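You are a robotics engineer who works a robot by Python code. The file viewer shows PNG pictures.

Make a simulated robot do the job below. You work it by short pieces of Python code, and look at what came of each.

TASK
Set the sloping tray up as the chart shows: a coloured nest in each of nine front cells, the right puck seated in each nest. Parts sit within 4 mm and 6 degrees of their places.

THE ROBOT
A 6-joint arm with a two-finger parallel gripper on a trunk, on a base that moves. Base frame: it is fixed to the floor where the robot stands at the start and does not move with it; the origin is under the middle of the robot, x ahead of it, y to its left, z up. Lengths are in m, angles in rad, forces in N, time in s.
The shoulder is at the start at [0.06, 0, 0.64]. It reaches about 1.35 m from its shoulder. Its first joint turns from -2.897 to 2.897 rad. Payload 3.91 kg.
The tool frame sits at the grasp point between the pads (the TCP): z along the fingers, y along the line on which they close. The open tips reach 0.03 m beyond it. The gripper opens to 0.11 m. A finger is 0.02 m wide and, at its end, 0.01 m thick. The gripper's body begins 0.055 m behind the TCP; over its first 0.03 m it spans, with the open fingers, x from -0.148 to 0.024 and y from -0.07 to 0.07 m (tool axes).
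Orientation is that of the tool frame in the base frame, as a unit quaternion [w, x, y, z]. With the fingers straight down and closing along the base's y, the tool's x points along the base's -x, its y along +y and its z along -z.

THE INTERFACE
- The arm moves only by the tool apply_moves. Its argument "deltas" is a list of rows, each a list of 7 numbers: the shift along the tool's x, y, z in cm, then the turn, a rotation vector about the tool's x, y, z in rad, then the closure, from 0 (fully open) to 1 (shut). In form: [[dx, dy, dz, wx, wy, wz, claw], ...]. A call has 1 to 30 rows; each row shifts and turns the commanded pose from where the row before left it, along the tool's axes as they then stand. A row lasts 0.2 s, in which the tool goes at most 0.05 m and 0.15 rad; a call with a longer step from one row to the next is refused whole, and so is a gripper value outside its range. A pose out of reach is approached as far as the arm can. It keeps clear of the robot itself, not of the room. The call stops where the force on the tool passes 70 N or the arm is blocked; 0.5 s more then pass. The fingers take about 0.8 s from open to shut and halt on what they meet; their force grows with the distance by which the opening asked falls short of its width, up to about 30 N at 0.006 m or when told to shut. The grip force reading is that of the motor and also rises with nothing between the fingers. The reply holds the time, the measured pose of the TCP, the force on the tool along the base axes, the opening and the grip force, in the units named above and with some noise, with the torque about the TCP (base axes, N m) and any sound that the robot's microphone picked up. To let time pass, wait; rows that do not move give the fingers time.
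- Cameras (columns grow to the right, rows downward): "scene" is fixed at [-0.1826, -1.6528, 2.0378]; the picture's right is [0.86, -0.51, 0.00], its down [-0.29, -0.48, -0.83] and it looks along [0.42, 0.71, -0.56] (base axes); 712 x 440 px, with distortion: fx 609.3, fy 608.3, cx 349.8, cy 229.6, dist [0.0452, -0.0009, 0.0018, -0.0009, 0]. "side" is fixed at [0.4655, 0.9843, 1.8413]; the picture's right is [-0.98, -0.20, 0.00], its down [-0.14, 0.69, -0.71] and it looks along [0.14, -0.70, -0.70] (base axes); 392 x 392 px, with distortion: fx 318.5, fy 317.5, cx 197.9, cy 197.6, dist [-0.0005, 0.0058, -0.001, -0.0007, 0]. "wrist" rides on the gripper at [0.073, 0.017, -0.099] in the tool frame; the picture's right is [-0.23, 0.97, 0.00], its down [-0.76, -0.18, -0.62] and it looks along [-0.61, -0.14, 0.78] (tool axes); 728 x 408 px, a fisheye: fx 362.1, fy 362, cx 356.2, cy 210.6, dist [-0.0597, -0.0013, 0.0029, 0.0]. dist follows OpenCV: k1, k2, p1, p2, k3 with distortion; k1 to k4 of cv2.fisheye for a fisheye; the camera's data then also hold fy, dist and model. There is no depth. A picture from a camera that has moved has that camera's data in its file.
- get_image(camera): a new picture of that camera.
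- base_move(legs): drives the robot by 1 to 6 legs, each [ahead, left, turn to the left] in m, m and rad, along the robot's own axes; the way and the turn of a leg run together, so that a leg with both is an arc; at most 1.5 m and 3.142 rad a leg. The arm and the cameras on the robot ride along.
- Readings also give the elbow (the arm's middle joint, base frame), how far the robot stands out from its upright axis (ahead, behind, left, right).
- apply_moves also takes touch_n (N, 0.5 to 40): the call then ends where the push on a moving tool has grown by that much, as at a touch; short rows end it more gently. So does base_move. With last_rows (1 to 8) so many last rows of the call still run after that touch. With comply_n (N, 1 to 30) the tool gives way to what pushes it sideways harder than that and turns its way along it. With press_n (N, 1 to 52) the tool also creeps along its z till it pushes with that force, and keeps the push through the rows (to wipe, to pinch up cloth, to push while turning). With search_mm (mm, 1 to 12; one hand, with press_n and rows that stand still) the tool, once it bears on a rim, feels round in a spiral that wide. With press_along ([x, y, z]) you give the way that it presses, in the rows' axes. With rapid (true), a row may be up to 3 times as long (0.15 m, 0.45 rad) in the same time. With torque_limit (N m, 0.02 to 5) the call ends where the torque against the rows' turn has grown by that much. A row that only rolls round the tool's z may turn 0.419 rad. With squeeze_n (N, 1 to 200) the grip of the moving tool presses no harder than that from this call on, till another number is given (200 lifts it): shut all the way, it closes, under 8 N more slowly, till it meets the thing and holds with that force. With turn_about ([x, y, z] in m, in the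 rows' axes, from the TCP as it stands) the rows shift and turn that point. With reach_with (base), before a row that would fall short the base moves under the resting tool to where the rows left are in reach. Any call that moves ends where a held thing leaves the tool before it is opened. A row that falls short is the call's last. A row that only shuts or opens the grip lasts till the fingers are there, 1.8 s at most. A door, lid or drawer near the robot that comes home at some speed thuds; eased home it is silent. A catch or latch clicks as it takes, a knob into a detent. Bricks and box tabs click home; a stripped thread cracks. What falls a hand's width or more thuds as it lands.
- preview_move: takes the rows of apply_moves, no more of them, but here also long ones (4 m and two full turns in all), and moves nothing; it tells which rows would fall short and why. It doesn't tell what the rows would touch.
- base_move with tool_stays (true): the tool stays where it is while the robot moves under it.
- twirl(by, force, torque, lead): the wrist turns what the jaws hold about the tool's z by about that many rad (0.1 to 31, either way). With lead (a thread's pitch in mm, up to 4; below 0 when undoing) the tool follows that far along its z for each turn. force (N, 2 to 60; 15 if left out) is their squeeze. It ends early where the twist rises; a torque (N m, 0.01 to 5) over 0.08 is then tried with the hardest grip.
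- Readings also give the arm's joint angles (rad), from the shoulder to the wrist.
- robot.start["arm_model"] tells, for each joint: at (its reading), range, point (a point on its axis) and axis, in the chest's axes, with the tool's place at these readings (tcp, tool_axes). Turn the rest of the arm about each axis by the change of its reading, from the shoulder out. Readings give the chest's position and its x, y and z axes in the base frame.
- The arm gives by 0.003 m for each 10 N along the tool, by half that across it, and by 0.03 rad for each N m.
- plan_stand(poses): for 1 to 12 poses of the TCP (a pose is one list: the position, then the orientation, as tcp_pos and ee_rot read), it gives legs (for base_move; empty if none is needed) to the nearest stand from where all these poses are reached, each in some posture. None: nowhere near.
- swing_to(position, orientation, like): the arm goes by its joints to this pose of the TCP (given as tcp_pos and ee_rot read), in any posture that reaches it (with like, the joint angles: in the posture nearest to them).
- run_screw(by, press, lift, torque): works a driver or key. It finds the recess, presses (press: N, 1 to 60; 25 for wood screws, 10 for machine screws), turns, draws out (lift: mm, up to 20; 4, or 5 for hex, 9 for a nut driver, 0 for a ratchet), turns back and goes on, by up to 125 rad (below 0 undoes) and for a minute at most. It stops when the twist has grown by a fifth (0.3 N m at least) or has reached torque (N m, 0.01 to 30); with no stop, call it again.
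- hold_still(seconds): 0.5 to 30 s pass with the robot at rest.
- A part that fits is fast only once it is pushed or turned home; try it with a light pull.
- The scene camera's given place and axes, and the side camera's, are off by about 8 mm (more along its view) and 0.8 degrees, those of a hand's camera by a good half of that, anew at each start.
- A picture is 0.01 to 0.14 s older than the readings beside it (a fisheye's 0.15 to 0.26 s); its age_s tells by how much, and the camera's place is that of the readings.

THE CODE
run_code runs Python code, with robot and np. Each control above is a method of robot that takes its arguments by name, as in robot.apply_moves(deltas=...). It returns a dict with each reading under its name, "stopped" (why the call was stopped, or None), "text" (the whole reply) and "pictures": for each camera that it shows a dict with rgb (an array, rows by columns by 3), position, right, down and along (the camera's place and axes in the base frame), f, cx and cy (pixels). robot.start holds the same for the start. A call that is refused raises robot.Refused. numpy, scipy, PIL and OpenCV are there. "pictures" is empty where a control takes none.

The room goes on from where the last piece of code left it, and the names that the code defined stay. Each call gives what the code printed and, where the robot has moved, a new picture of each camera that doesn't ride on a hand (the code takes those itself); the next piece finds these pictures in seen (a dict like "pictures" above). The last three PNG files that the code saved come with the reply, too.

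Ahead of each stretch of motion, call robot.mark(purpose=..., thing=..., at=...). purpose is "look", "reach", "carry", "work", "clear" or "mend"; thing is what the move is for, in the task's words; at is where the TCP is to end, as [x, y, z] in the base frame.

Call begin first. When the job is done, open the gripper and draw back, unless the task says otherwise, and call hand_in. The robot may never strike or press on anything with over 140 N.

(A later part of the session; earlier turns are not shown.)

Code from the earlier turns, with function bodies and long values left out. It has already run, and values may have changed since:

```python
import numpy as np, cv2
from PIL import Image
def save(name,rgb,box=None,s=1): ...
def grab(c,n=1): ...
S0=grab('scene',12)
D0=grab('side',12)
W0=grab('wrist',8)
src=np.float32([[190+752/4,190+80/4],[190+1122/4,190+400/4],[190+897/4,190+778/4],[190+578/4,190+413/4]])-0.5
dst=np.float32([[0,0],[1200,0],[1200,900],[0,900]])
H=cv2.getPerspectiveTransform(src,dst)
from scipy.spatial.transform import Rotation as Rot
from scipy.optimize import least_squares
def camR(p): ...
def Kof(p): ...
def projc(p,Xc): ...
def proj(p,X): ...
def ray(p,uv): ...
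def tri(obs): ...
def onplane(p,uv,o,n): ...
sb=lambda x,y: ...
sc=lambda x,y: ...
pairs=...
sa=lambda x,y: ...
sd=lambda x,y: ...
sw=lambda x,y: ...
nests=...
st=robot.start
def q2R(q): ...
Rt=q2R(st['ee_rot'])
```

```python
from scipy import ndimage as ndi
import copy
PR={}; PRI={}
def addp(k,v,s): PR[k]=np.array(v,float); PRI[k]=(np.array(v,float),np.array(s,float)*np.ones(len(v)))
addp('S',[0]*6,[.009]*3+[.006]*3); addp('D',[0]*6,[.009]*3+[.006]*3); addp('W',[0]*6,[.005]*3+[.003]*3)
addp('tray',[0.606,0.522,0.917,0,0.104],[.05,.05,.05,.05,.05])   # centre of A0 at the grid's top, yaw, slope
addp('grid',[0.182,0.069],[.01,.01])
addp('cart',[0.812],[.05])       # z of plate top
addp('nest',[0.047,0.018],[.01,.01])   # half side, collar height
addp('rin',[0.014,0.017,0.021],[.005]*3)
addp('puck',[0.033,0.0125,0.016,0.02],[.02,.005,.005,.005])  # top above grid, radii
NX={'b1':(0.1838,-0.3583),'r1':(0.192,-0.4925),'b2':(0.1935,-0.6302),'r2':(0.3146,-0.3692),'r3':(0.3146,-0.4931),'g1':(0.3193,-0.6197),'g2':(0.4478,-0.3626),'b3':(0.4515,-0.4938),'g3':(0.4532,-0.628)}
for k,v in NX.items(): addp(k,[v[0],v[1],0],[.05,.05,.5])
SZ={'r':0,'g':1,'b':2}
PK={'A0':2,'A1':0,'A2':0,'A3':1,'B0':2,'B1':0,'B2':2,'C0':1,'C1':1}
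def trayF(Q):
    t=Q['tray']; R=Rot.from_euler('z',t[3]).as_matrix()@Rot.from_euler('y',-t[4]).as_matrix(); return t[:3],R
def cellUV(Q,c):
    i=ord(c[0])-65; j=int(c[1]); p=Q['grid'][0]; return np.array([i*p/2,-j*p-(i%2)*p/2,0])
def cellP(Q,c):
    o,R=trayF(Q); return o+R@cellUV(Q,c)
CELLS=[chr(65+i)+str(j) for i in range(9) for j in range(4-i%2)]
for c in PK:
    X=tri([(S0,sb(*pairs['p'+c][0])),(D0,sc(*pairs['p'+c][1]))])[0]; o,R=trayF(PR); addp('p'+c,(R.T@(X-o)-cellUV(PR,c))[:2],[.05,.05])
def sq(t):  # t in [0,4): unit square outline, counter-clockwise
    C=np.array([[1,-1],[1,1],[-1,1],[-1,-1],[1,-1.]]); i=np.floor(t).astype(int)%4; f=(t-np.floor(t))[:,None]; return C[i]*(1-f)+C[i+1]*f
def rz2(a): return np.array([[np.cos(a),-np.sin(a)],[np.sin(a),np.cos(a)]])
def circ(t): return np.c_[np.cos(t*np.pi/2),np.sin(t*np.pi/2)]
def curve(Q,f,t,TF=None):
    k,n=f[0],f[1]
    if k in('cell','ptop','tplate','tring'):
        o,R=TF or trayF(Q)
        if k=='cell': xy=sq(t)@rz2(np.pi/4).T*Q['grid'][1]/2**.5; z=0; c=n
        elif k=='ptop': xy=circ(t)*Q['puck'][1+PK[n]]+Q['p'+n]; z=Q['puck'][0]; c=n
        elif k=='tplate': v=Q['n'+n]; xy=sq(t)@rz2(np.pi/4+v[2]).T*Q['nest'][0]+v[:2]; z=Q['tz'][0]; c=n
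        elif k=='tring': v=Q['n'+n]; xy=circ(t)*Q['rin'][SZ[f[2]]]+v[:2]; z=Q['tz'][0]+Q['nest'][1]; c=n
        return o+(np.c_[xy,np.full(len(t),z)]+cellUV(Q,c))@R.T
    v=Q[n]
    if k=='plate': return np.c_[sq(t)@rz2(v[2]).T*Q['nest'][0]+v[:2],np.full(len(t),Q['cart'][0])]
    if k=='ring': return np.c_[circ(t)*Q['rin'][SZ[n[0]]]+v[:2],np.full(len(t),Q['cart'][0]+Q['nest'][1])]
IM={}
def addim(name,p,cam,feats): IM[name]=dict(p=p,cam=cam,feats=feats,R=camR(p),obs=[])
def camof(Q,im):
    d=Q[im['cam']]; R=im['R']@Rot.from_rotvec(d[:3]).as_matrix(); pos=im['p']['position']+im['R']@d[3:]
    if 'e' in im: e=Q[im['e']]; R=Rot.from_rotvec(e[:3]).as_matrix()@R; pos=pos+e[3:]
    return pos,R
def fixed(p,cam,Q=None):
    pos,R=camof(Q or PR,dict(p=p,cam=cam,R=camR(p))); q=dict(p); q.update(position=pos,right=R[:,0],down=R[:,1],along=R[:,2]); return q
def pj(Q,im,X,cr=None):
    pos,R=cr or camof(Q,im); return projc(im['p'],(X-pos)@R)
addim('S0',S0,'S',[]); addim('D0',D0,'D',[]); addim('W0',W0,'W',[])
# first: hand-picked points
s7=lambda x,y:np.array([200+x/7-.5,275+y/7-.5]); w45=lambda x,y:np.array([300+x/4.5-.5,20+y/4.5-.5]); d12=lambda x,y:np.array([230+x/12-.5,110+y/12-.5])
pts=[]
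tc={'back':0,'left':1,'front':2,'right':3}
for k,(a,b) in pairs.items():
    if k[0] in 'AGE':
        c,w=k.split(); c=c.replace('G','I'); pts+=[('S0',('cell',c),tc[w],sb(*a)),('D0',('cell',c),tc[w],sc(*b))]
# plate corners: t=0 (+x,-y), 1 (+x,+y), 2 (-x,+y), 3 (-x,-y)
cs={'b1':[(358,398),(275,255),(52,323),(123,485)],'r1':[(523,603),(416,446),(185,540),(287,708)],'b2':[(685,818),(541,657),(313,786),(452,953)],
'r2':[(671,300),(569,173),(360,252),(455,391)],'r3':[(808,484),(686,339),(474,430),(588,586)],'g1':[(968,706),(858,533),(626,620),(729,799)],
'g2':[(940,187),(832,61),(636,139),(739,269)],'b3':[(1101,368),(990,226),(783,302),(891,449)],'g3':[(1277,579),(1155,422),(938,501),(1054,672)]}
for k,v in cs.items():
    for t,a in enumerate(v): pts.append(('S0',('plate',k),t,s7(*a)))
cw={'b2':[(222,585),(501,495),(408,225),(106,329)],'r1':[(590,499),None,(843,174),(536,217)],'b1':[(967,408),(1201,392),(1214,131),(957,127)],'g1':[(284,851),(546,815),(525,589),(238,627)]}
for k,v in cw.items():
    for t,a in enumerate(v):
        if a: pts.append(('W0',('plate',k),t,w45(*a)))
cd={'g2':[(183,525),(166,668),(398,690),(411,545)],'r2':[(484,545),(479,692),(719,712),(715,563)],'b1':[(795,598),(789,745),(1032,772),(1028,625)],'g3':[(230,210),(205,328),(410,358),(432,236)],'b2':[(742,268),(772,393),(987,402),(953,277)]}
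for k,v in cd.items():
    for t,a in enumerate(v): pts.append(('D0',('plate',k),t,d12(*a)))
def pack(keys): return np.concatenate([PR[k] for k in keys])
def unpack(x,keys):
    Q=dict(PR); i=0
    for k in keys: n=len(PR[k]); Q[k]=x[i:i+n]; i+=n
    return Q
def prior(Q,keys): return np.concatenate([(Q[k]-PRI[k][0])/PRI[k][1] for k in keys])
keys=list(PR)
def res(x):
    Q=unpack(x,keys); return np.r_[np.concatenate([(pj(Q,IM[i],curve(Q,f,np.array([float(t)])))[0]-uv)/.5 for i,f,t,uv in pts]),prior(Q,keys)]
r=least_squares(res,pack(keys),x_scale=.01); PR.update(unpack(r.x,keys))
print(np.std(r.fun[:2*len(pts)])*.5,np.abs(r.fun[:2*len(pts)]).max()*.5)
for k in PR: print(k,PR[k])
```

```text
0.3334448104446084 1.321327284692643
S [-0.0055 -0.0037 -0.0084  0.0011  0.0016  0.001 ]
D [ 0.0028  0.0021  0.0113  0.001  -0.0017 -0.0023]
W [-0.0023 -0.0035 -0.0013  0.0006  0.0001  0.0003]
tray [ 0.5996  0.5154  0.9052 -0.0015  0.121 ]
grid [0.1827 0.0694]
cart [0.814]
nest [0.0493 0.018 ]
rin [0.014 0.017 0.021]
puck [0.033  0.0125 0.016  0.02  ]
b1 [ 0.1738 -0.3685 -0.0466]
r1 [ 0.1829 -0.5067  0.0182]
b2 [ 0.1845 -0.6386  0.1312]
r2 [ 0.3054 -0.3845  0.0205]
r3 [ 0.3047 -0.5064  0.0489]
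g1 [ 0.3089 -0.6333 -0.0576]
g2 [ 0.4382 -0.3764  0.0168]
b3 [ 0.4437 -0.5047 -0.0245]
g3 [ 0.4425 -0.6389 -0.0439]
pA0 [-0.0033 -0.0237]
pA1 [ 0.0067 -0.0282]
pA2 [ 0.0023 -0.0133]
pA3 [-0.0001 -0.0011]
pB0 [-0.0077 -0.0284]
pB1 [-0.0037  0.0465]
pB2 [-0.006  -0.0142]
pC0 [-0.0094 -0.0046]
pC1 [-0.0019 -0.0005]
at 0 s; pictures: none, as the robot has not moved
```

```python
def lin(rgb): return (rgb.astype(np.float32)/255)**2.2
def samp(img,uv):
    return np.stack([ndi.map_coordinates(img[...,c],[uv[...,1],uv[...,0]],order=1,mode='nearest') for c in range(3)],-1)
CH={'r':0,'g':1,'b':2}
def iscol(c,col):
    ch=CH[col]; o=np.delete(c,ch,-1); return (c[...,ch]>1.18*o.max(-1))&(c[...,ch]>1.45*o.min(-1))&(c[...,ch]>50)
def measure(name,w=2.5,feats=None,Q=None):
    Q=Q or PR; im=IM[name]; img=im['p']['rgb'].astype(np.float32); Hh,Ww=img.shape[:2]; obs=[]; cr=camof(Q,im)
    g=im.get('g',1.0 if im['cam']=='W' else .7)
    for f in (feats or im['feats']):
        k=f[0]; sqr=k in('cell','plate','tplate','hplate')
        u=pj(Q,im,curve(Q,f,np.arange(0,4,.25)) if k[0]!='h' else hcurve(Q,f,np.arange(0,4,.25),im),cr); L=np.linalg.norm(np.diff(u,axis=0),axis=1).sum()
        n=int(np.clip(L/4/3,4,14))
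        t=(np.arange(4)[:,None]+np.linspace(.12,.88,n)).ravel() if sqr else np.arange(4*n)/n
        cv=(lambda tt:curve(Q,f,tt)) if k[0]!='h' else (lambda tt:hcurve(Q,f,tt,im))
        X=cv(t); u=pj(Q,im,X,cr); tg=pj(Q,im,cv(t+.01),cr)-u; tg/=np.linalg.norm(tg,axis=1)[:,None]
        nr=np.c_[tg[:,1],-tg[:,0]]; nr*=np.sign(((u-u.mean(0))*nr).sum(1))[:,None]  # outward
        s=np.arange(-w-3,w+3.01,.25)
        pr=np.mean([samp(img,u[:,None]+nr[:,None]*s[None,:,None]+tg[:,None]*a) for a in(-1,0,1)],0)
        col=f[2] if len(f)>2 else f[1][0]
        if k in('cell',): v=pr.mean(-1); sg=1
        elif k in('ptop','hptop'): v=pr.mean(-1); sg=-1
        elif k in('plate','tplate','hplate'):
            v=pr[...,CH[col]]-(0 if k=='plate' else .8)*np.delete(pr,CH[col],-1).mean(-1); sg=-1
        else: v=pr[...,CH[col]]; sg=1
        d=sg*ndi.gaussian_filter1d(v,g*4,axis=1,order=1)*4
        dd=np.where(np.abs(s)<=w+1e-6,d,-1e9); j=dd.argmax(1); I=np.arange(len(t))
        a,b,c=d[I,j-1],d[I,j],d[I,j+1]; ok=(b>=a)&(b>=c)&(b>im.get('thr',4))
        off=s[j]+.25*.5*(a-c)/np.minimum(a-2*b+c,-1e-6)
        ci=pr[I,np.maximum(j-9,0)]; co=pr[I,np.minimum(j+9,len(s)-1)]
        if k=='cell': ok&=(co.mean(1)>1.35*ci.mean(1))&(co[:,0]>co[:,2]*.9)&(co[:,2]>co[:,0]*.75)&(co.mean(1)>80)&(ci[:,2]>.75*ci[:,0])
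        elif k in('plate','tplate','hplate'): ok&=iscol(ci,col)
        elif k in('ring','tring','hring'): ok&=iscol(co,col)
        m=u+nr*off[:,None]
        ok&=(u[:,0]>5)&(u[:,0]<Ww-6)&(u[:,1]>5)&(u[:,1]<Hh-6)&(((X-cr[0])@cr[1])[:,2]>0.02)
        if 'mask' in im: ok&=~im['mask'][np.clip(u[:,1].astype(int),0,Hh-1),np.clip(u[:,0].astype(int),0,Ww-1)]
        if ok.sum()>=3: obs.append((f,t[ok],m[ok],nr[ok]))
    im['obs']=obs
def imres(Q,im):
    if not im['obs']: return np.zeros(0)
    TF=trayF(Q)
    X=np.concatenate([curve(Q,f,t,TF) if f[0][0]!='h' else hcurve(Q,f,t,im) for f,t,m,n in im['obs']]); m=np.concatenate([o[2] for o in im['obs']]); n=np.concatenate([o[3] for o in im['obs']])
    return ((pj(Q,im,X)-m)*n).sum(1)
def solve(names,keys,it=4,sig=.6,verbose=True):
    x=pack(keys); sc_=np.concatenate([np.minimum(PRI[k][1],.01) for k in keys])
    def rr(x):
        Q=unpack(x,keys); return np.concatenate([imres(Q,IM[n])*IM[n].get('wt',1) for n in names])/sig, prior(Q,keys)
    for i in range(it):
        a,b=rr(x); wgt=1/np.sqrt(1+(a/1.2)**2); J=[]
        for j in range(len(x)):
            y=x.copy(); y[j]+=1e-6; a2,b2=rr(y); J.append(np.r_[(a2-a)*wgt,b2-b]/1e-6)
        J=np.array(J).T; Hs=J.T@J; x=x-np.linalg.solve(Hs,J.T@np.r_[a*wgt,b])
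    PR.update(unpack(x,keys)); sd_=unpack(np.sqrt(np.diag(np.linalg.inv(Hs))),keys)
    if verbose:
        for n in names: e=imres(PR,IM[n]); print(n,len(e),'mad px',round(float(np.median(np.abs(e)))*1.48,2) if len(e) else None,end='; ')
        print()
    return {k:sd_[k] for k in keys}
def overlay(fn,name,box=None,s=2,feats=None,pts_=True):
    im=IM[name]; rgb=im['p']['rgb']; box=box or (0,0,rgb.shape[1],rgb.shape[0]); box=[int(b) for b in box]
    a=np.array(Image.fromarray(rgb).crop(box).resize((int((box[2]-box[0])*s),int((box[3]-box[1])*s)),Image.BICUBIC))
    T=lambda u:((u+.5-box[:2])*s-.5)
    for f in (feats or im['feats']):
        t=np.arange(0,4,.05); u=T(pj(PR,im,curve(PR,f,t) if f[0][0]!='h' else hcurve(PR,f,t,im)))
        cv2.polylines(a,[np.round(u*8).astype(np.int32)],True,(255,255,0),1,cv2.LINE_AA,3)
    if pts_:
        for f,t,m,n in im['obs']:
            for q in T(m): cv2.circle(a,(int(round(q[0])),int(round(q[1]))),1,(255,0,255),-1)
    Image.fromarray(a).save(fn)
NF=[(k,n) for n in NX for k in('plate','ring')]
IM['S0']['feats']=[('cell',c) for c in CELLS]+NF; IM['D0']['feats']=[('cell',c) for c in CELLS]+NF
IM['W0']['feats']=[(k,n) for n in ['b1','r1','b2','r3','g1','g3','b3'] for k in('plate','ring')]
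mk=np.zeros((408,728),np.uint8); cv2.fillPoly(mk,[np.int32([[478,104],[505,104],[640,240],[728,408],[0,408],[100,290],[320,268],[520,234],[478,160]])],1); IM['W0']['mask']=mk>0
keys=['S','D','W','tray','grid','cart','nest','rin']+list(NX)
for w in(2.5,2,1.5):
    for n in IM: measure(n,w)
    sd_=solve(list(IM),keys,3)
for k in keys: print(k,PR[k],sd_[k])
overlay('a.png','S0',(200,65,520,425),3.5); overlay('b.png','D0',(0,110,330,350),4); overlay('c.png','W0',(300,20,600,290),4)
```

```text
S0 1077 mad px 0.13; D0 987 mad px 0.13; W0 468 mad px 0.15; 
S0 1088 mad px 0.12; D0 995 mad px 0.13; W0 477 mad px 0.16; 
S0 1082 mad px 0.12; D0 991 mad px 0.12; W0 477 mad px 0.16; 
S [-0.0039 -0.0034 -0.011   0.0036  0.0041  0.0027] [0.0011 0.0022 0.0018 0.0041 0.0031 0.0044]
D [ 0.002   0.0019  0.0078 -0.0009 -0.0041 -0.0031] [0.001  0.002  0.0022 0.0047 0.0037 0.0046]
W [-0.0119 -0.0071 -0.0037  0.0009 -0.0008 -0.0006] [0.0021 0.0026 0.0023 0.0025 0.0025 0.0025]
tray [ 0.6015  0.5151  0.9049 -0.      0.122 ] [0.0039 0.0041 0.0032 0.0025 0.0016]
grid [0.1827 0.0709] [0.0005 0.0002]
cart [0.8161] [0.0033]
nest [0.0495 0.0174] [0.0002 0.0002]
rin [0.0142 0.0181 0.0223] [0.0002 0.0002 0.0001]
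b1 [ 0.1768 -0.3715 -0.0537] [0.0026 0.0027 0.0063]
r1 [ 0.1859 -0.5093  0.0153] [0.0026 0.0026 0.006 ]
b2 [ 0.1877 -0.6413  0.1279] [0.0026 0.0026 0.0054]
r2 [ 0.3083 -0.3863  0.0213] [0.0027 0.0027 0.0145]
r3 [ 0.3082 -0.5094  0.0545] [0.0027 0.0026 0.007 ]
g1 [ 0.3125 -0.6361 -0.0587] [0.0027 0.0027 0.006 ]
g2 [ 0.4412 -0.3789  0.0067] [0.0029 0.0028 0.0152]
b3 [ 0.4463 -0.5071 -0.0258] [0.0029 0.0028 0.0076]
g3 [ 0.4453 -0.6418 -0.0532] [0.0029 0.0028 0.0073]
at 0 s; pictures: a.png, b.png, c.png
```

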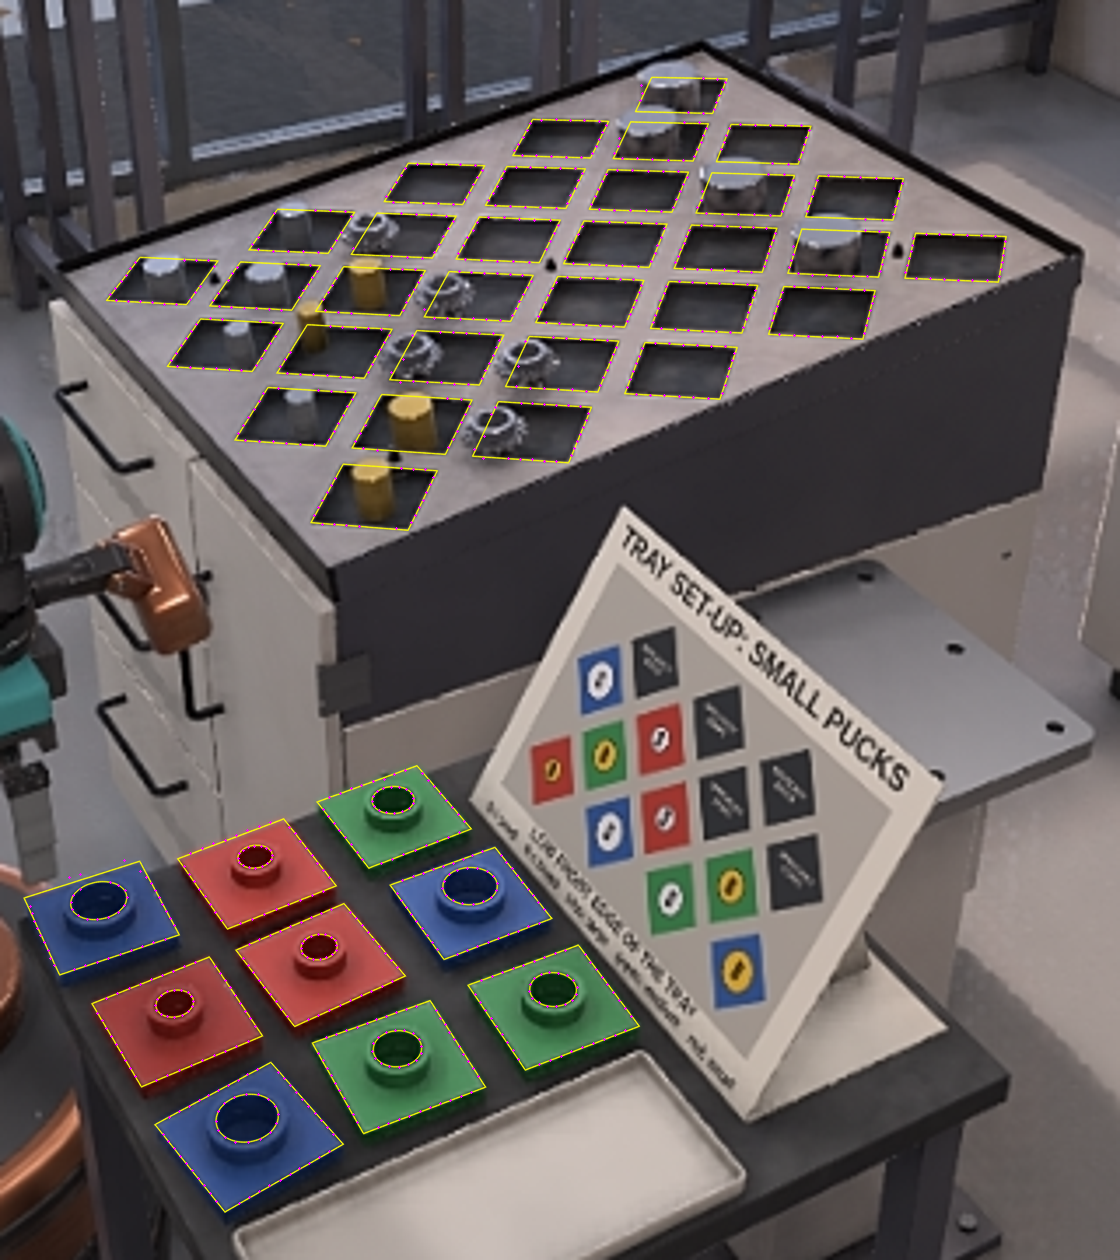

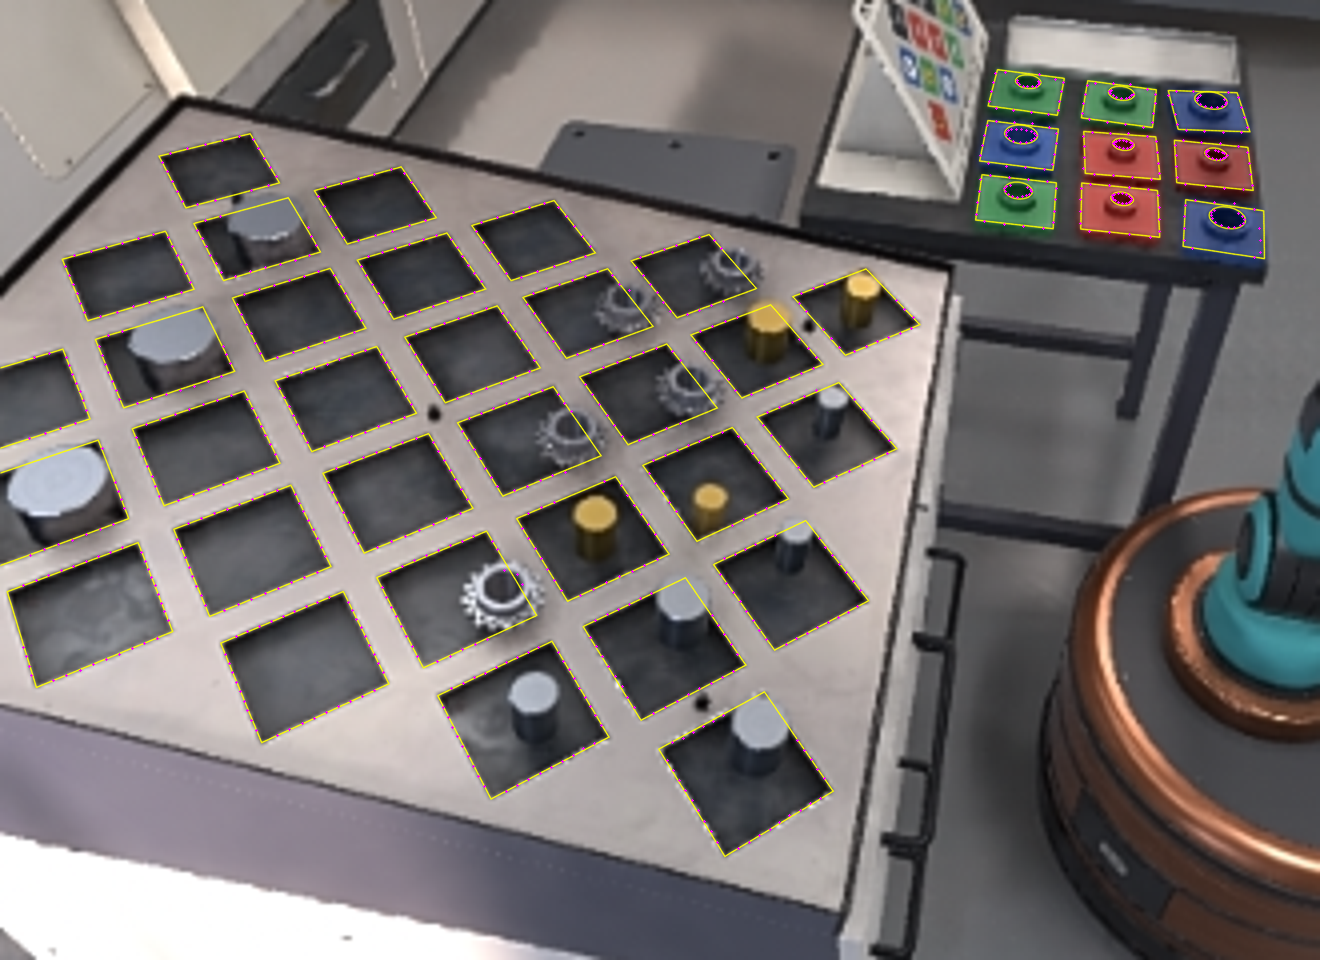

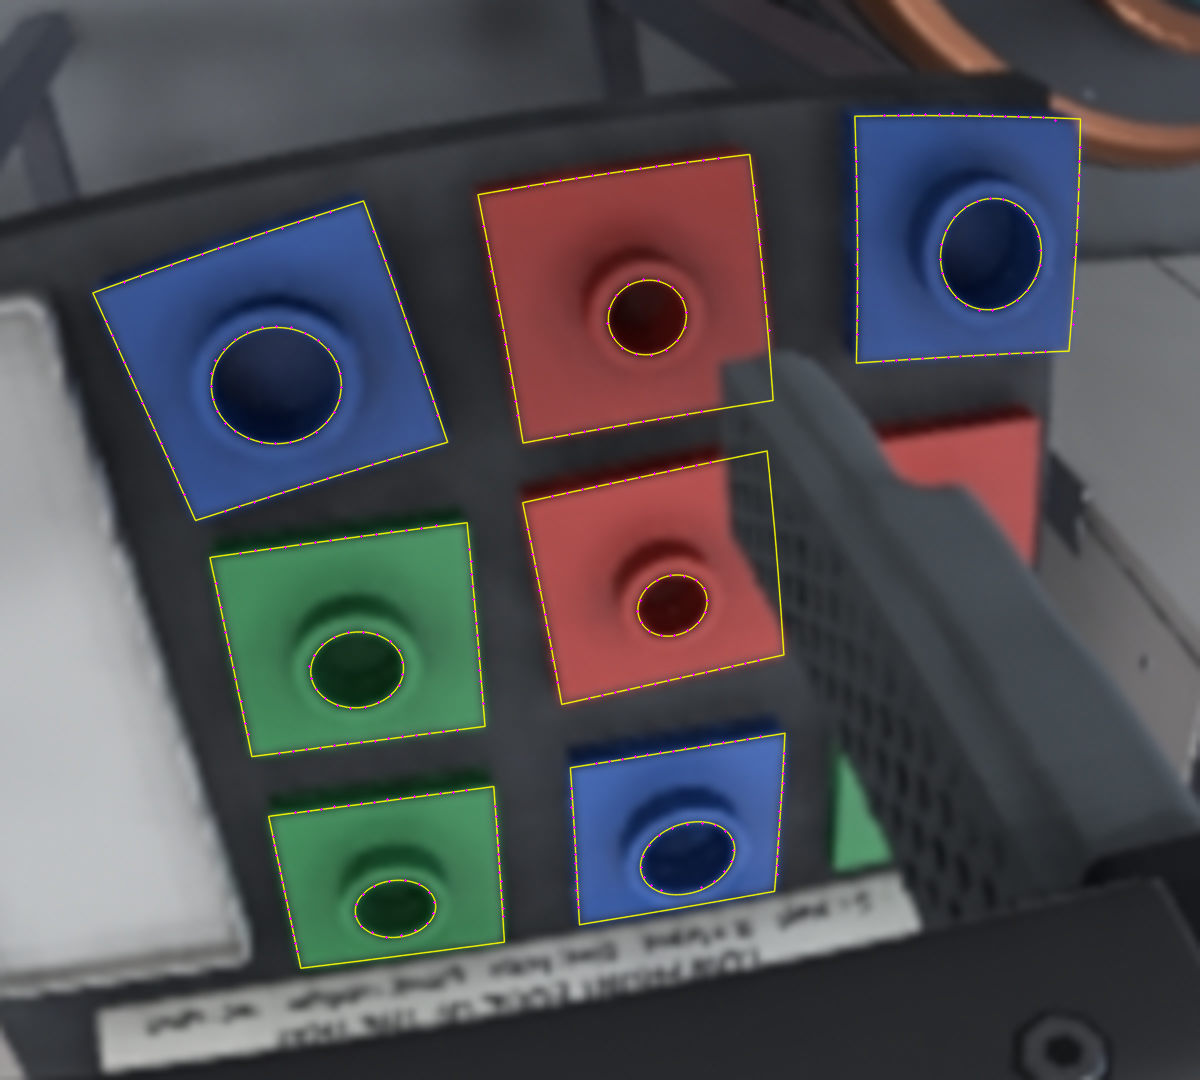

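```python
S0c=fixed(S0,'S'); D0c=fixed(D0,'D'); o,R=trayF(PR)
hs=[]
for c in PK:
    X,e=tri([(S0c,sb(*pairs['p'+c][0])),(D0c,sc(*pairs['p'+c][1]))]); L=R.T@(X-o)-cellUV(PR,c); print(c,X,L,e); PR['p'+c]=L[:2]; hs.append(L[2])
PR['puck'][0]=np.mean(hs)
PF=[('ptop',c) for c in PK]
for n in('S0','D0'): IM[n]['feats']=[('cell',c) for c in CELLS]+NF+PF
for w in (1.5,1.2):
    for n in('S0','D0'): measure(n,w)
    solve(['S0','D0'],['puck']+['p'+c for c in PK])
for k in ['puck']+['p'+c for c in PK]: print(k,PR[k])
overlay('a.png','S0',(220,110,380,225),8,PF,False); overlay('b.png','D0',(100,165,240,330),8,PF,False)
# plate thickness, white tray
for a,b in [((452,953),(452,975)),((287,708),(290,730)),((729,799),(730,820)),((1054,672),(1054,693))]:
    X=onplane(S0c,s7(*a),[0,0,PR['cart'][0]],np.array([0,0,1.]))[0]
    zs=np.linspace(0,.03,61); e=[np.linalg.norm(proj(S0c,X-[0,0,z])[0]-s7(*b)) for z in zs]; print('thick',zs[np.argmin(e)])
for a in [(308,912),(778,703),(892,850)]: print(onplane(S0c,sa(*a),[0,0,.815],np.array([0,0,1.])))
for k,(a,b) in {'chTL':((752,80),(640,340)),'chTR':((1122,400),(675,230)),'chBL':((578,413),(718,480)),'chBR':((897,778),(742,355))}.items(): print(k,*tri([(S0c,sa(*a)),(D0c,sd(*b))]))
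# copper thing, gripper
print(tri([(S0c,sa(215,95)),(D0c,sd(995,143))]),tri([(S0c,sa(252,237)),(D0c,sd(972,187))]))
save('c.png',S0['rgb'],(120,170,290,330),7)
```

```text
A0 [0.5947 0.4891 0.9373] [-0.0028 -0.0259  0.033 ] [array([ 0., -0.]), array([0., 0.])]
A1 [0.6045 0.301  0.9389] [ 0.0071 -0.0313  0.0334] [array([-0.1,  0. ]), array([-0.1, -0. ])]
A2 [0.6    0.133  0.9379] [ 0.0025 -0.0167  0.0329] [array([-0.1,  0. ]), array([-0.1, -0. ])]
A3 [ 0.5973 -0.0375  0.9404] [ 0.0001 -0.0044  0.0358] [array([ 0., -0.]), array([0., 0.])]
B0 [0.6809 0.3932 0.9488] [-0.0072 -0.0305  0.0339] [array([-0.,  0.]), array([-0., -0.])]
B1 [0.6848 0.2854 0.9485] [-0.0034  0.0444  0.0332] [array([-0.1,  0. ]), array([-0.1, -0. ])]
B2 [0.6821 0.0415 0.9493] [-0.006  -0.0167  0.0343] [array([ 0.1, -0. ]), array([0., 0.])]
C0 [0.7701 0.5097 0.9597] [-0.0087 -0.0053  0.0339] [array([ 0.2, -0.1]), array([0.2, 0.1])]
C1 [0.7773 0.3305 0.9598] [-0.0016 -0.0018  0.0331] [array([-0.2,  0.1]), array([-0.2, -0.2])]
S0 1220 mad px 0.13; D0 1131 mad px 0.13; 
S0 1219 mad px 0.13; D0 1129 mad px 0.13; 
puck [0.0339 0.0131 0.0179 0.0214]
pA0 [-0.0036 -0.0235]
pA1 [ 0.0053 -0.0313]
pA2 [ 0.0015 -0.0161]
pA3 [-0.0006 -0.003 ]
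pB0 [-0.0071 -0.0282]
pB1 [-0.0036  0.0444]
pB2 [-0.0062 -0.0163]
pC0 [-0.0085 -0.0047]
pC1 [-0.0021 -0.0007]
thick 0.0115
thick 0.012
thick 0.011
thick 0.0115
[[ 0.1429 -0.7176  0.815 ]]
[[ 0.4821 -0.7183  0.815 ]]
[[ 0.4775 -0.8564  0.815 ]]
chTL [ 0.6657 -0.382   1.0646] [array([ 0.1, -0.1]), array([0., 0.])]
chTR [ 0.667  -0.8048  1.0634] [array([-0.1,  0.1]), array([-0., -0.])]
chBL [ 0.5176 -0.381   0.8046] [array([ 0.3, -0.1]), array([0.2, 0.1])]
chBR [ 0.5146 -0.8073  0.8102] [array([-0.6,  0.3]), array([-0.2, -0.1])]
(array([ 0.1755, -0.5963,  1.3258]), [array([-2. ,  0.6]), array([-1. , -0.3])]) (array([ 0.1823, -0.6242,  1.2485]), [array([-0.2,  0.1]), array([-0.1, -0. ])])
at 0 s; pictures: a.png, b.png, c.png
```

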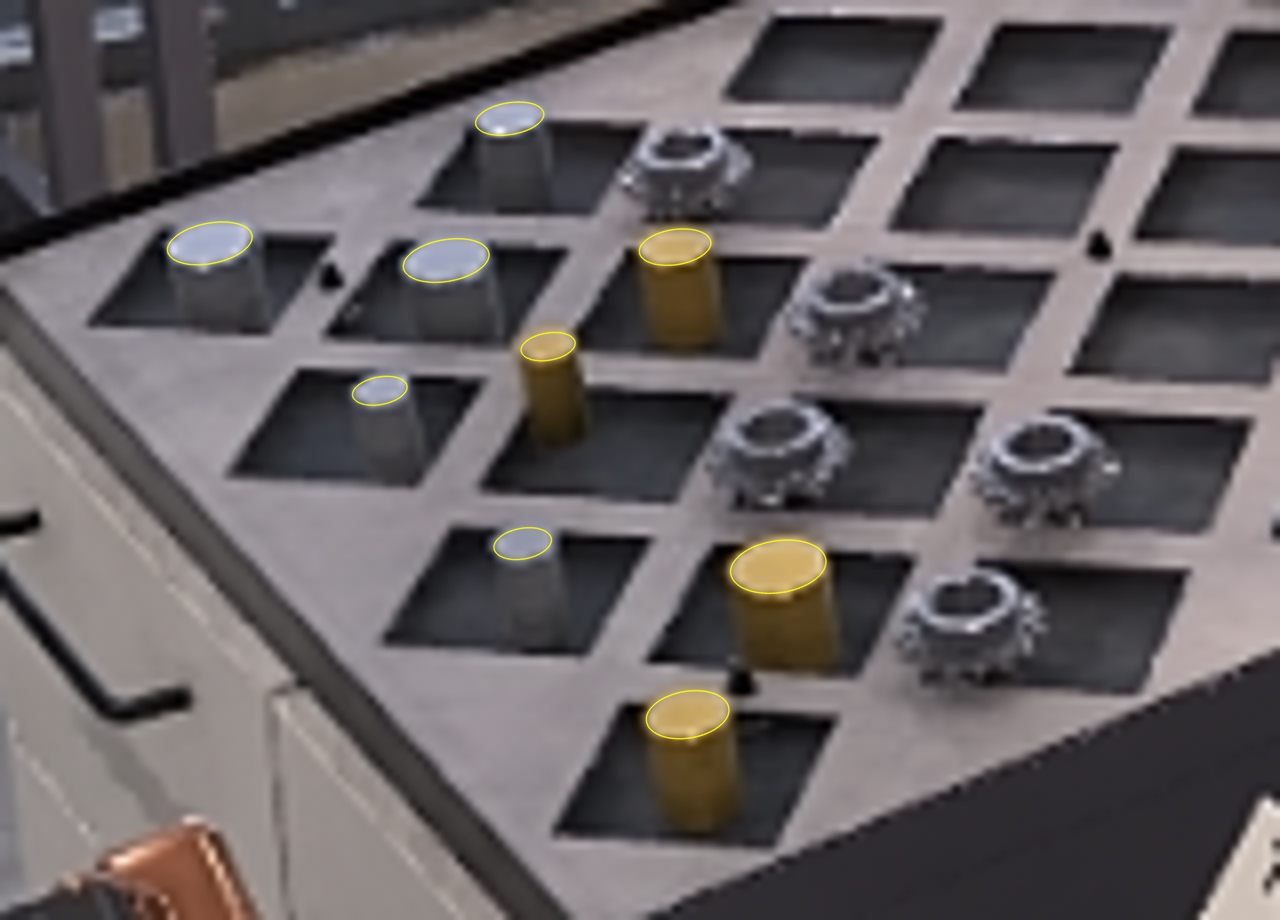

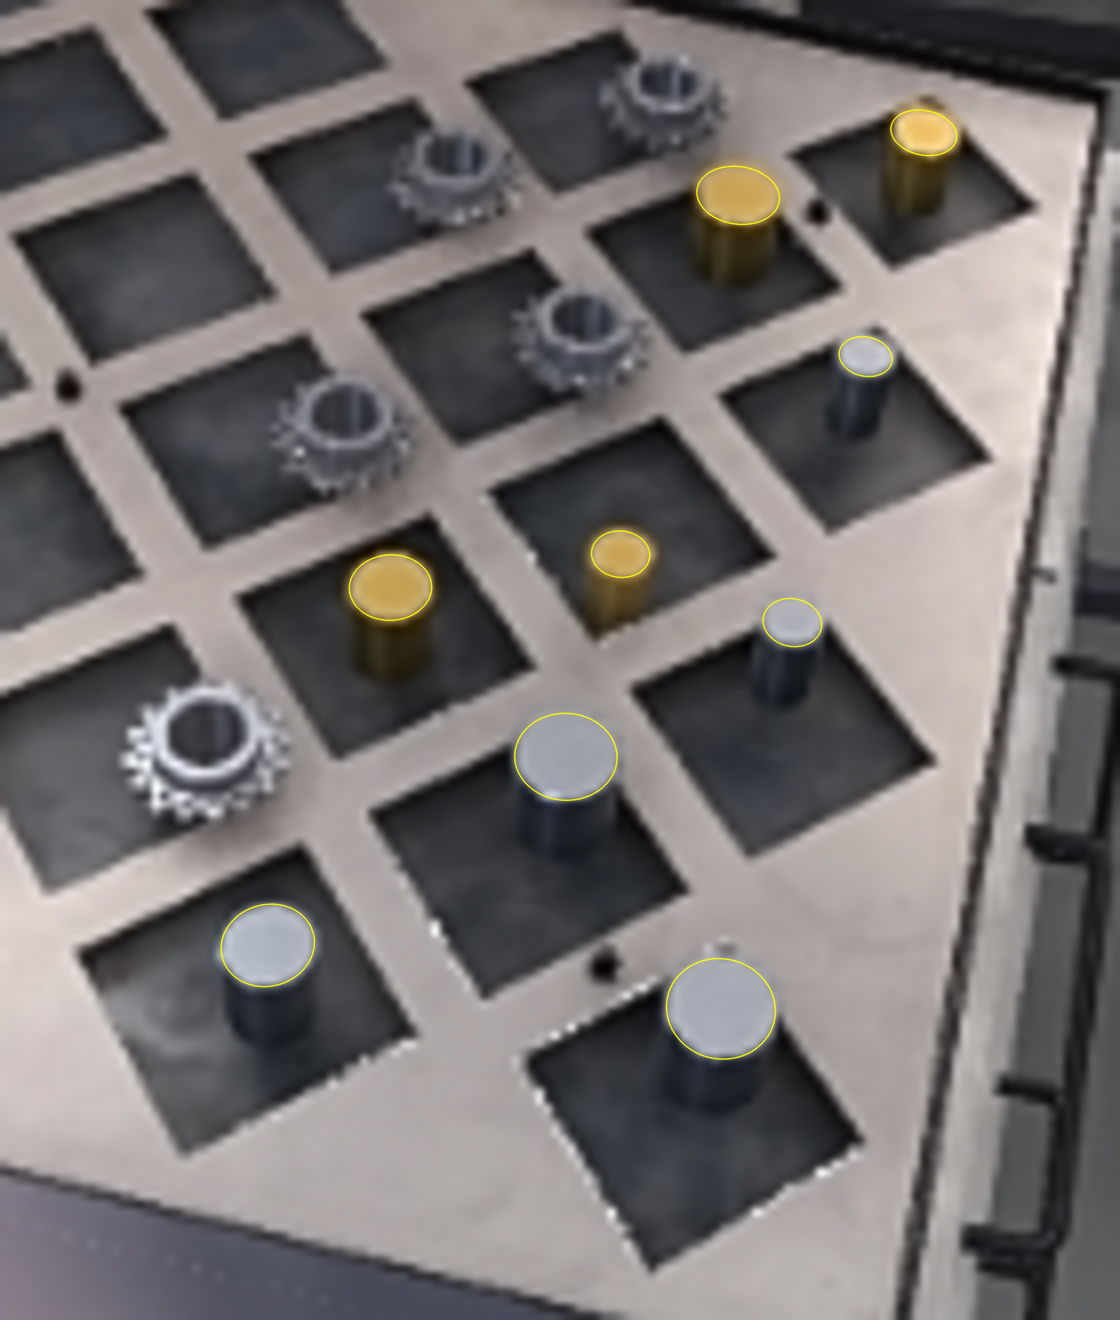

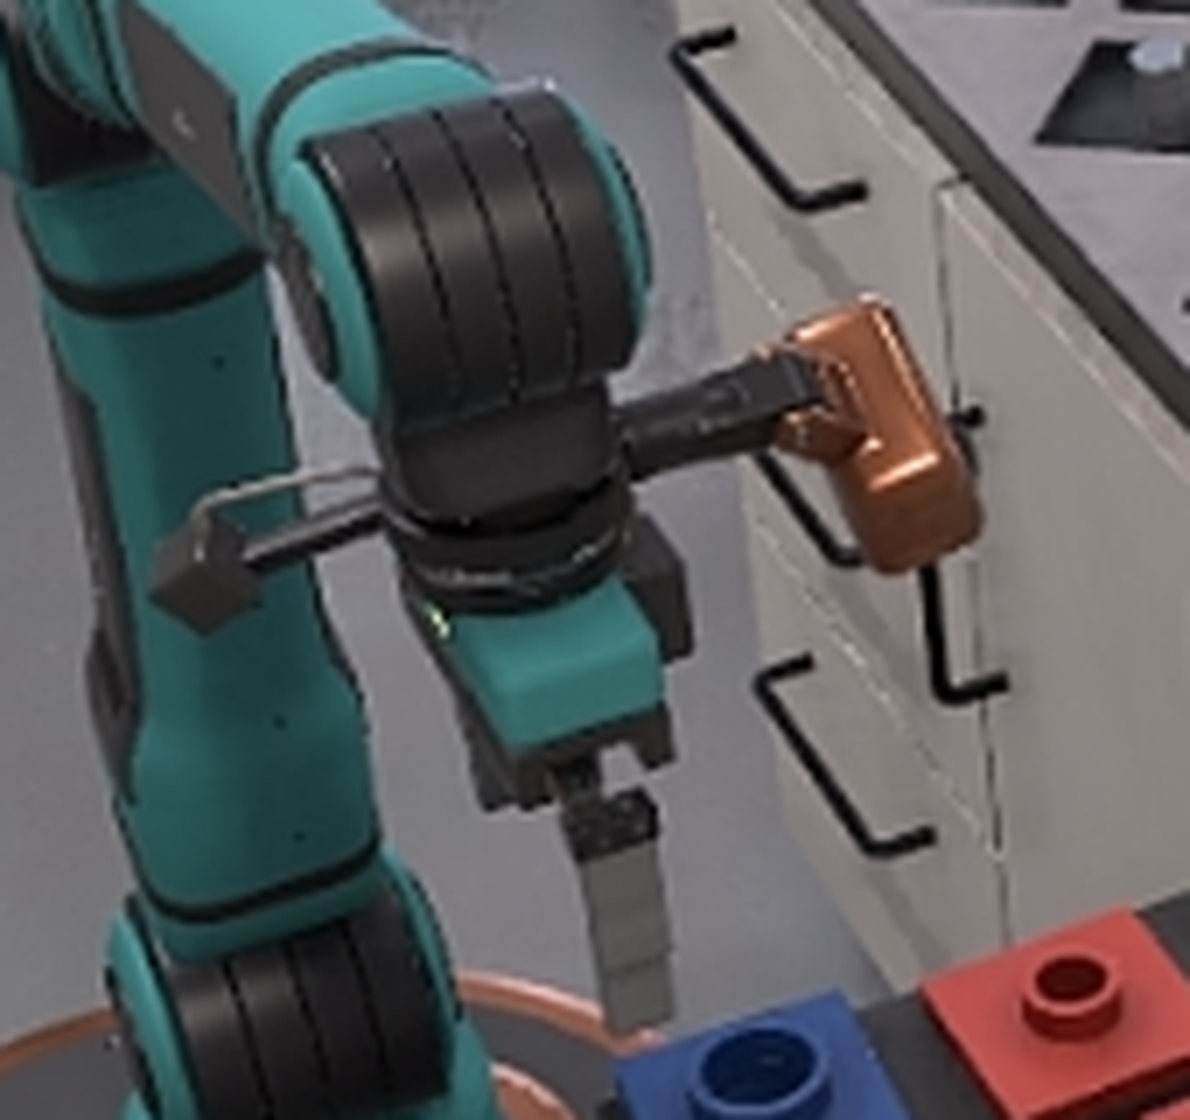

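```python
from scipy.spatial.transform import Slerp
ST=dict(last=robot.start,claw=0.0,cp=np.array(robot.start['tcp_pos'],float),cR=q2R(robot.start['ee_rot']))
LOG=[]
def toolR(psi,F=np.eye(3)):
    x=-(np.cos(psi)*F[:,0]+np.sin(psi)*F[:,1]); z=-F[:,2]; return np.c_[x,np.cross(z,x),z]
def cur(): r=ST['last']; return np.array(r['tcp_pos'],float),q2R(r['ee_rot'])
def clawof(w): return float(np.clip(1-w/0.11,0,1))
def smooth(x): x=np.clip(x,0,1); return x*x*(3-2*x)
def fillet(W,rad):
    W=[np.array(w,float) for w in W]; out=[W[0]]; L=[np.linalg.norm(b-a) for a,b in zip(W,W[1:])]
    for i in range(1,len(W)-1):
        ra,rb=rad[i-1]; ra=min(ra,L[i-1]*(1 if i==1 else .5)); rb=min(rb,L[i]*(1 if i==len(W)-2 else .5))
        a=W[i]+(W[i-1]-W[i])/L[i-1]*ra; b=W[i]+(W[i+1]-W[i])/L[i]*rb
        for t in np.linspace(0,1,30): out.append((1-t)**2*a+2*t*(1-t)*W[i]+t*t*b)
    out.append(W[-1]); out=np.array(out); s=np.r_[0,np.cumsum(np.linalg.norm(np.diff(out,axis=0),axis=1))]
    k=np.r_[True,np.diff(s)>1e-9]; return out[k],s[k]
def path(p0,R0,W,R1,rad=(),c0=None,c1=None,m0=0,m1=0,cw=(0,1),vmax=.047,v0=.012,v1=.008,acc=.014):
    # poses, one per row; the hand turns between m0 after the start and m1 before the end
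    C,s=fillet([p0]+list(W),rad); L=s[-1]; g=np.linspace(0,L,600)
    rv=Rot.from_matrix(R0.T@R1).as_rotvec(); ang=np.linalg.norm(rv)
    fr=lambda x:smooth((x-m0)/max(L-m0-m1,1e-6))
    v=np.minimum.reduce([np.full(600,vmax),np.sqrt(v0**2+2*acc*g),np.sqrt(v1**2+2*acc*.7*(L-g)),.135/np.maximum(np.gradient(fr(g),g)*ang,1e-6)])
    T=np.r_[0,np.cumsum(np.diff(g)/(.5*(v[1:]+v[:-1])))]; n=max(1,int(np.ceil(T[-1]-.05)))
    x=np.interp(np.linspace(0,T[-1],n+1)[1:],T,g)
    c0=ST['claw'] if c0 is None else c0; c1=c0 if c1 is None else c1
    return [(np.array([np.interp(a,s,C[:,k]) for k in range(3)]),R0@Rot.from_rotvec(rv*fr(a)).as_matrix(),c0+(c1-c0)*float(np.clip((a/L-cw[0])/(cw[1]-cw[0]),0,1))) for a in x]
def rows_of(p,R,poses):
    rows=[]
    for q,Rq,c in poses:
        rows.append([float(a) for a in np.r_[R.T@(q-p)*100,Rot.from_matrix(R.T@Rq).as_rotvec(),c]]); p,R=q,Rq
    return rows
def box(x,y,z,n=4): return np.array([[a,b,c] for a in np.linspace(*x,n) for b in np.linspace(*y,n) for c in np.linspace(*z,n)])
BODY=np.r_[box((-.148,.024),(-.07,.07),(-.14,-.055)),box((.055,.1),(-.01,.045),(-.13,-.08),2),box((-.07,.07),(-.07,.07),(-.28,-.14),3)]
def clear(poses,held=None):
    o,R=trayF(PR); out=dict(chart=9,tray=9,cart=9,traytop=9)
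    ch=np.array([[.516+t*.15,y,.805+t*.26] for t in np.linspace(0,1,25) for y in np.linspace(-.81,-.38,35)])
    from scipy.spatial import cKDTree; kd=cKDTree(ch); hs=[]
    for p,Rq,c in poses:
        w=.055*(1-c)+.012; B=np.r_[BODY,box((-.01,.01),(-w,w),(-.05,.03),2)]
        if held=='nest': B=np.r_[B,box((-.05,.05),(-.05,.05),(.033,.046),3)]
        if held=='puck': B=np.r_[B,box((-.02,.02),(-.02,.02),(.03,.06),2)]
        X=p+B@Rq.T; out['chart']=min(out['chart'],kd.query(X)[0].min())
        m=(X[:,0]>.49)&(X[:,1]>-.15)&(X[:,1]<.65); h=9
        if m.any(): h=((X[m]-o)@R[:,2]).min(); out['tray']=min(out['tray'],h)
        m=(X[:,0]>.1)&(X[:,0]<.7)&(X[:,1]<-.3)
        if m.any(): h=(X[m,2]-.804).min(); out['cart']=min(out['cart'],h)
        hs.append(int(h*1000) if h<9 else '-')
    return 'chart %.3f; heights mm %s'%(out['chart'],hs)
def show(r):
    print('t',r['time'],'tcp',r['tcp_pos'],'F',r['ft_force'],'T',r['torque'],'w',r['gripper_width'],'gf',r['gripper_force'],'stopped',r['stopped'], [l for l in r['text'].split('\n') if 'sound' in l.lower() or 'heard' in l.lower() or 'mean' in l.lower()])
def run(poses,p0=None,R0=None,**kw):
    if p0 is None: p0,R0=cur()
    rows=rows_of(p0,R0,poses); r=robot.apply_moves(deltas=rows,**kw); ST['last']=r; ST['claw']=poses[-1][2]; LOG.append((rows,kw,{k:v for k,v in r.items() if k!='pictures'}))
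    show(r); p,R=cur(); print('   off from aim mm',np.round((p-poses[-1][0])*1000,1),'mrad',np.round(Rot.from_matrix(R@poses[-1][1].T).as_rotvec()*1000,1),'rows',len(rows))
    return r
def puckP(c):
    o,R=trayF(PR); return o+R@(cellUV(PR,c)+np.r_[PR['p'+c],PR['puck'][0]])
PSI=-np.pi/4
o,RT=trayF(PR); nT=RT[:,2]
p0,R0=cur(); tgt=puckP('B2')+nT*0.085
poses=path(p0,R0,[[.42,-.33,1.17],tgt+nT*.06,tgt],toolR(PSI,RT),rad=[(.25,.25),(.15,.05)],c1=clawof(.075),cw=(.2,.8))
print(len(poses),clear(poses)); print(robot.preview_move(deltas=rows_of(p0,R0,poses))['text'])
```

```text
23 chart 0.163; heights mm [442, 356, 353, 351, 348, 346, 343, 339, 335, 331, 325, 319, 400, 397, 393, 198, 187, 175, 161, 142, 122, 101, 88]
every row is in reach
at 0 s; pictures: scene, side
```

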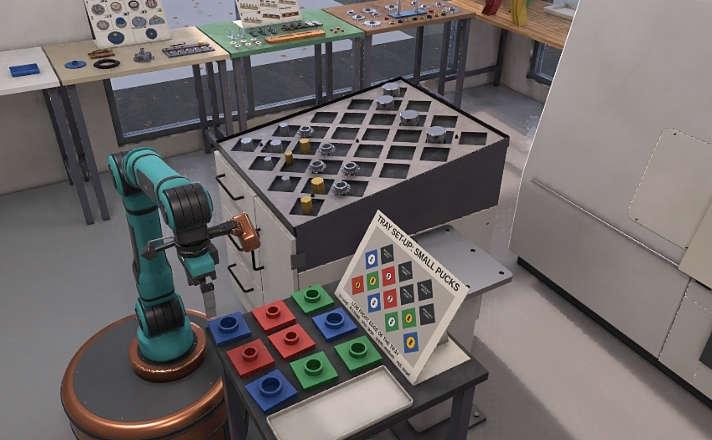

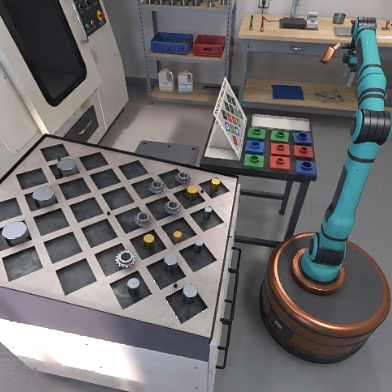

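```python
robot.mark(purpose='reach',thing='large brass puck',at=[float(a) for a in puckP('B2')+nT*.014])
r=run(poses); print(r['text'],r['pictures'].keys())
def wgrab(n=4):
    robot.get_image(camera='wrist'); ps=[robot.get_image(camera='wrist')['pictures']['wrist'] for i in range(n)]
    p=dict(ps[-1]); p['rgb']=np.clip(np.mean([q['rgb'].astype(float) for q in ps],0)+.5,0,255).astype(np.uint8)
    p['spread']=np.ptp([q['position'] for q in ps],axis=0); p['all']=[(q['position'],camR(q)) for q in ps]
    return p
W1=wgrab(); print(W1['spread'],W1['age_s'],W1['all'])
p,R=cur(); print(R.T@(W1['position']-p),(R.T@camR(W1)).T)
addim('W1',W1,'W',[('cell',c) for c in CELLS if c[0]<'H' and c[1]>'0']+[('ptop',c) for c in('B2','A3','A2')])
overlay('a.png','W1',None,2)
```

```text
t 6.0 tcp [0.6696, 0.0448, 1.0321] F [0.2, 1.1, -0.3] T [-0.02, -0.02, -0.01] w 0.0757 gf 0.0 stopped None []
   off from aim mm [-2.   2.9 -1.2] mrad [-6.4 -3.2  1.3] rows 23
time: 6.0
tcp_pos: [0.6696, 0.0448, 1.0321]
ee_rot: [0.059, 0.381, 0.922, 0.021]
ft_force: [0.2, 1.1, -0.3]
torque: [-0.02, -0.02, -0.01]
gripper_width: 0.0757
gripper_force: 0.0
joint angles: [-0.079, -0.023, 0.0, 1.67, -0.016, 1.367, 0.862]
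elbow: [0.0933, 0.0018, 1.2359]
joints allow a turn about the tool's z of: [2.094, -3.84]
robot x, y, heading: [0.0004, -0.0011, 0.001]
stands out: [0.808, 0.305, 0.305, 0.305]
chest position: [0.0621, -0.0009, 0.6393]
chest axes: [[1.0, 0.0, -0.0029], [0.0, 1.0, -0.0001], [0.0029, 0.0001, 1.0]] dict_keys([])
[0. 0. 0.] 0.181 [(array([0.6179, 0.1094, 1.1251]), array([[ 0.8411,  0.3333,  0.4259],
       [ 0.5308, -0.6597, -0.532 ],
       [ 0.1037,  0.6736, -0.7318]])), (array([0.6179, 0.1094, 1.1251]), array([[ 0.8411,  0.3333,  0.4259],
       [ 0.5308, -0.6597, -0.532 ],
       [ 0.1037,  0.6736, -0.7318]])), (array([0.6179, 0.1094, 1.1251]), array([[ 0.8411,  0.3333,  0.4259],
       [ 0.5308, -0.6597, -0.532 ],
       [ 0.1037,  0.6736, -0.7318]])), (array([0.6179, 0.1094, 1.1251]), array([[ 0.8411,  0.3333,  0.4259],
       [ 0.5308, -0.6597, -0.532 ],
       [ 0.1037,  0.6736, -0.7318]]))]
[ 0.0733  0.0173 -0.0991] [[-0.2259  0.9741 -0.0011]
 [-0.7622 -0.1775 -0.6225]
 [-0.6066 -0.1398  0.7826]]
at 6 s; pictures: scene, side, a.png
```

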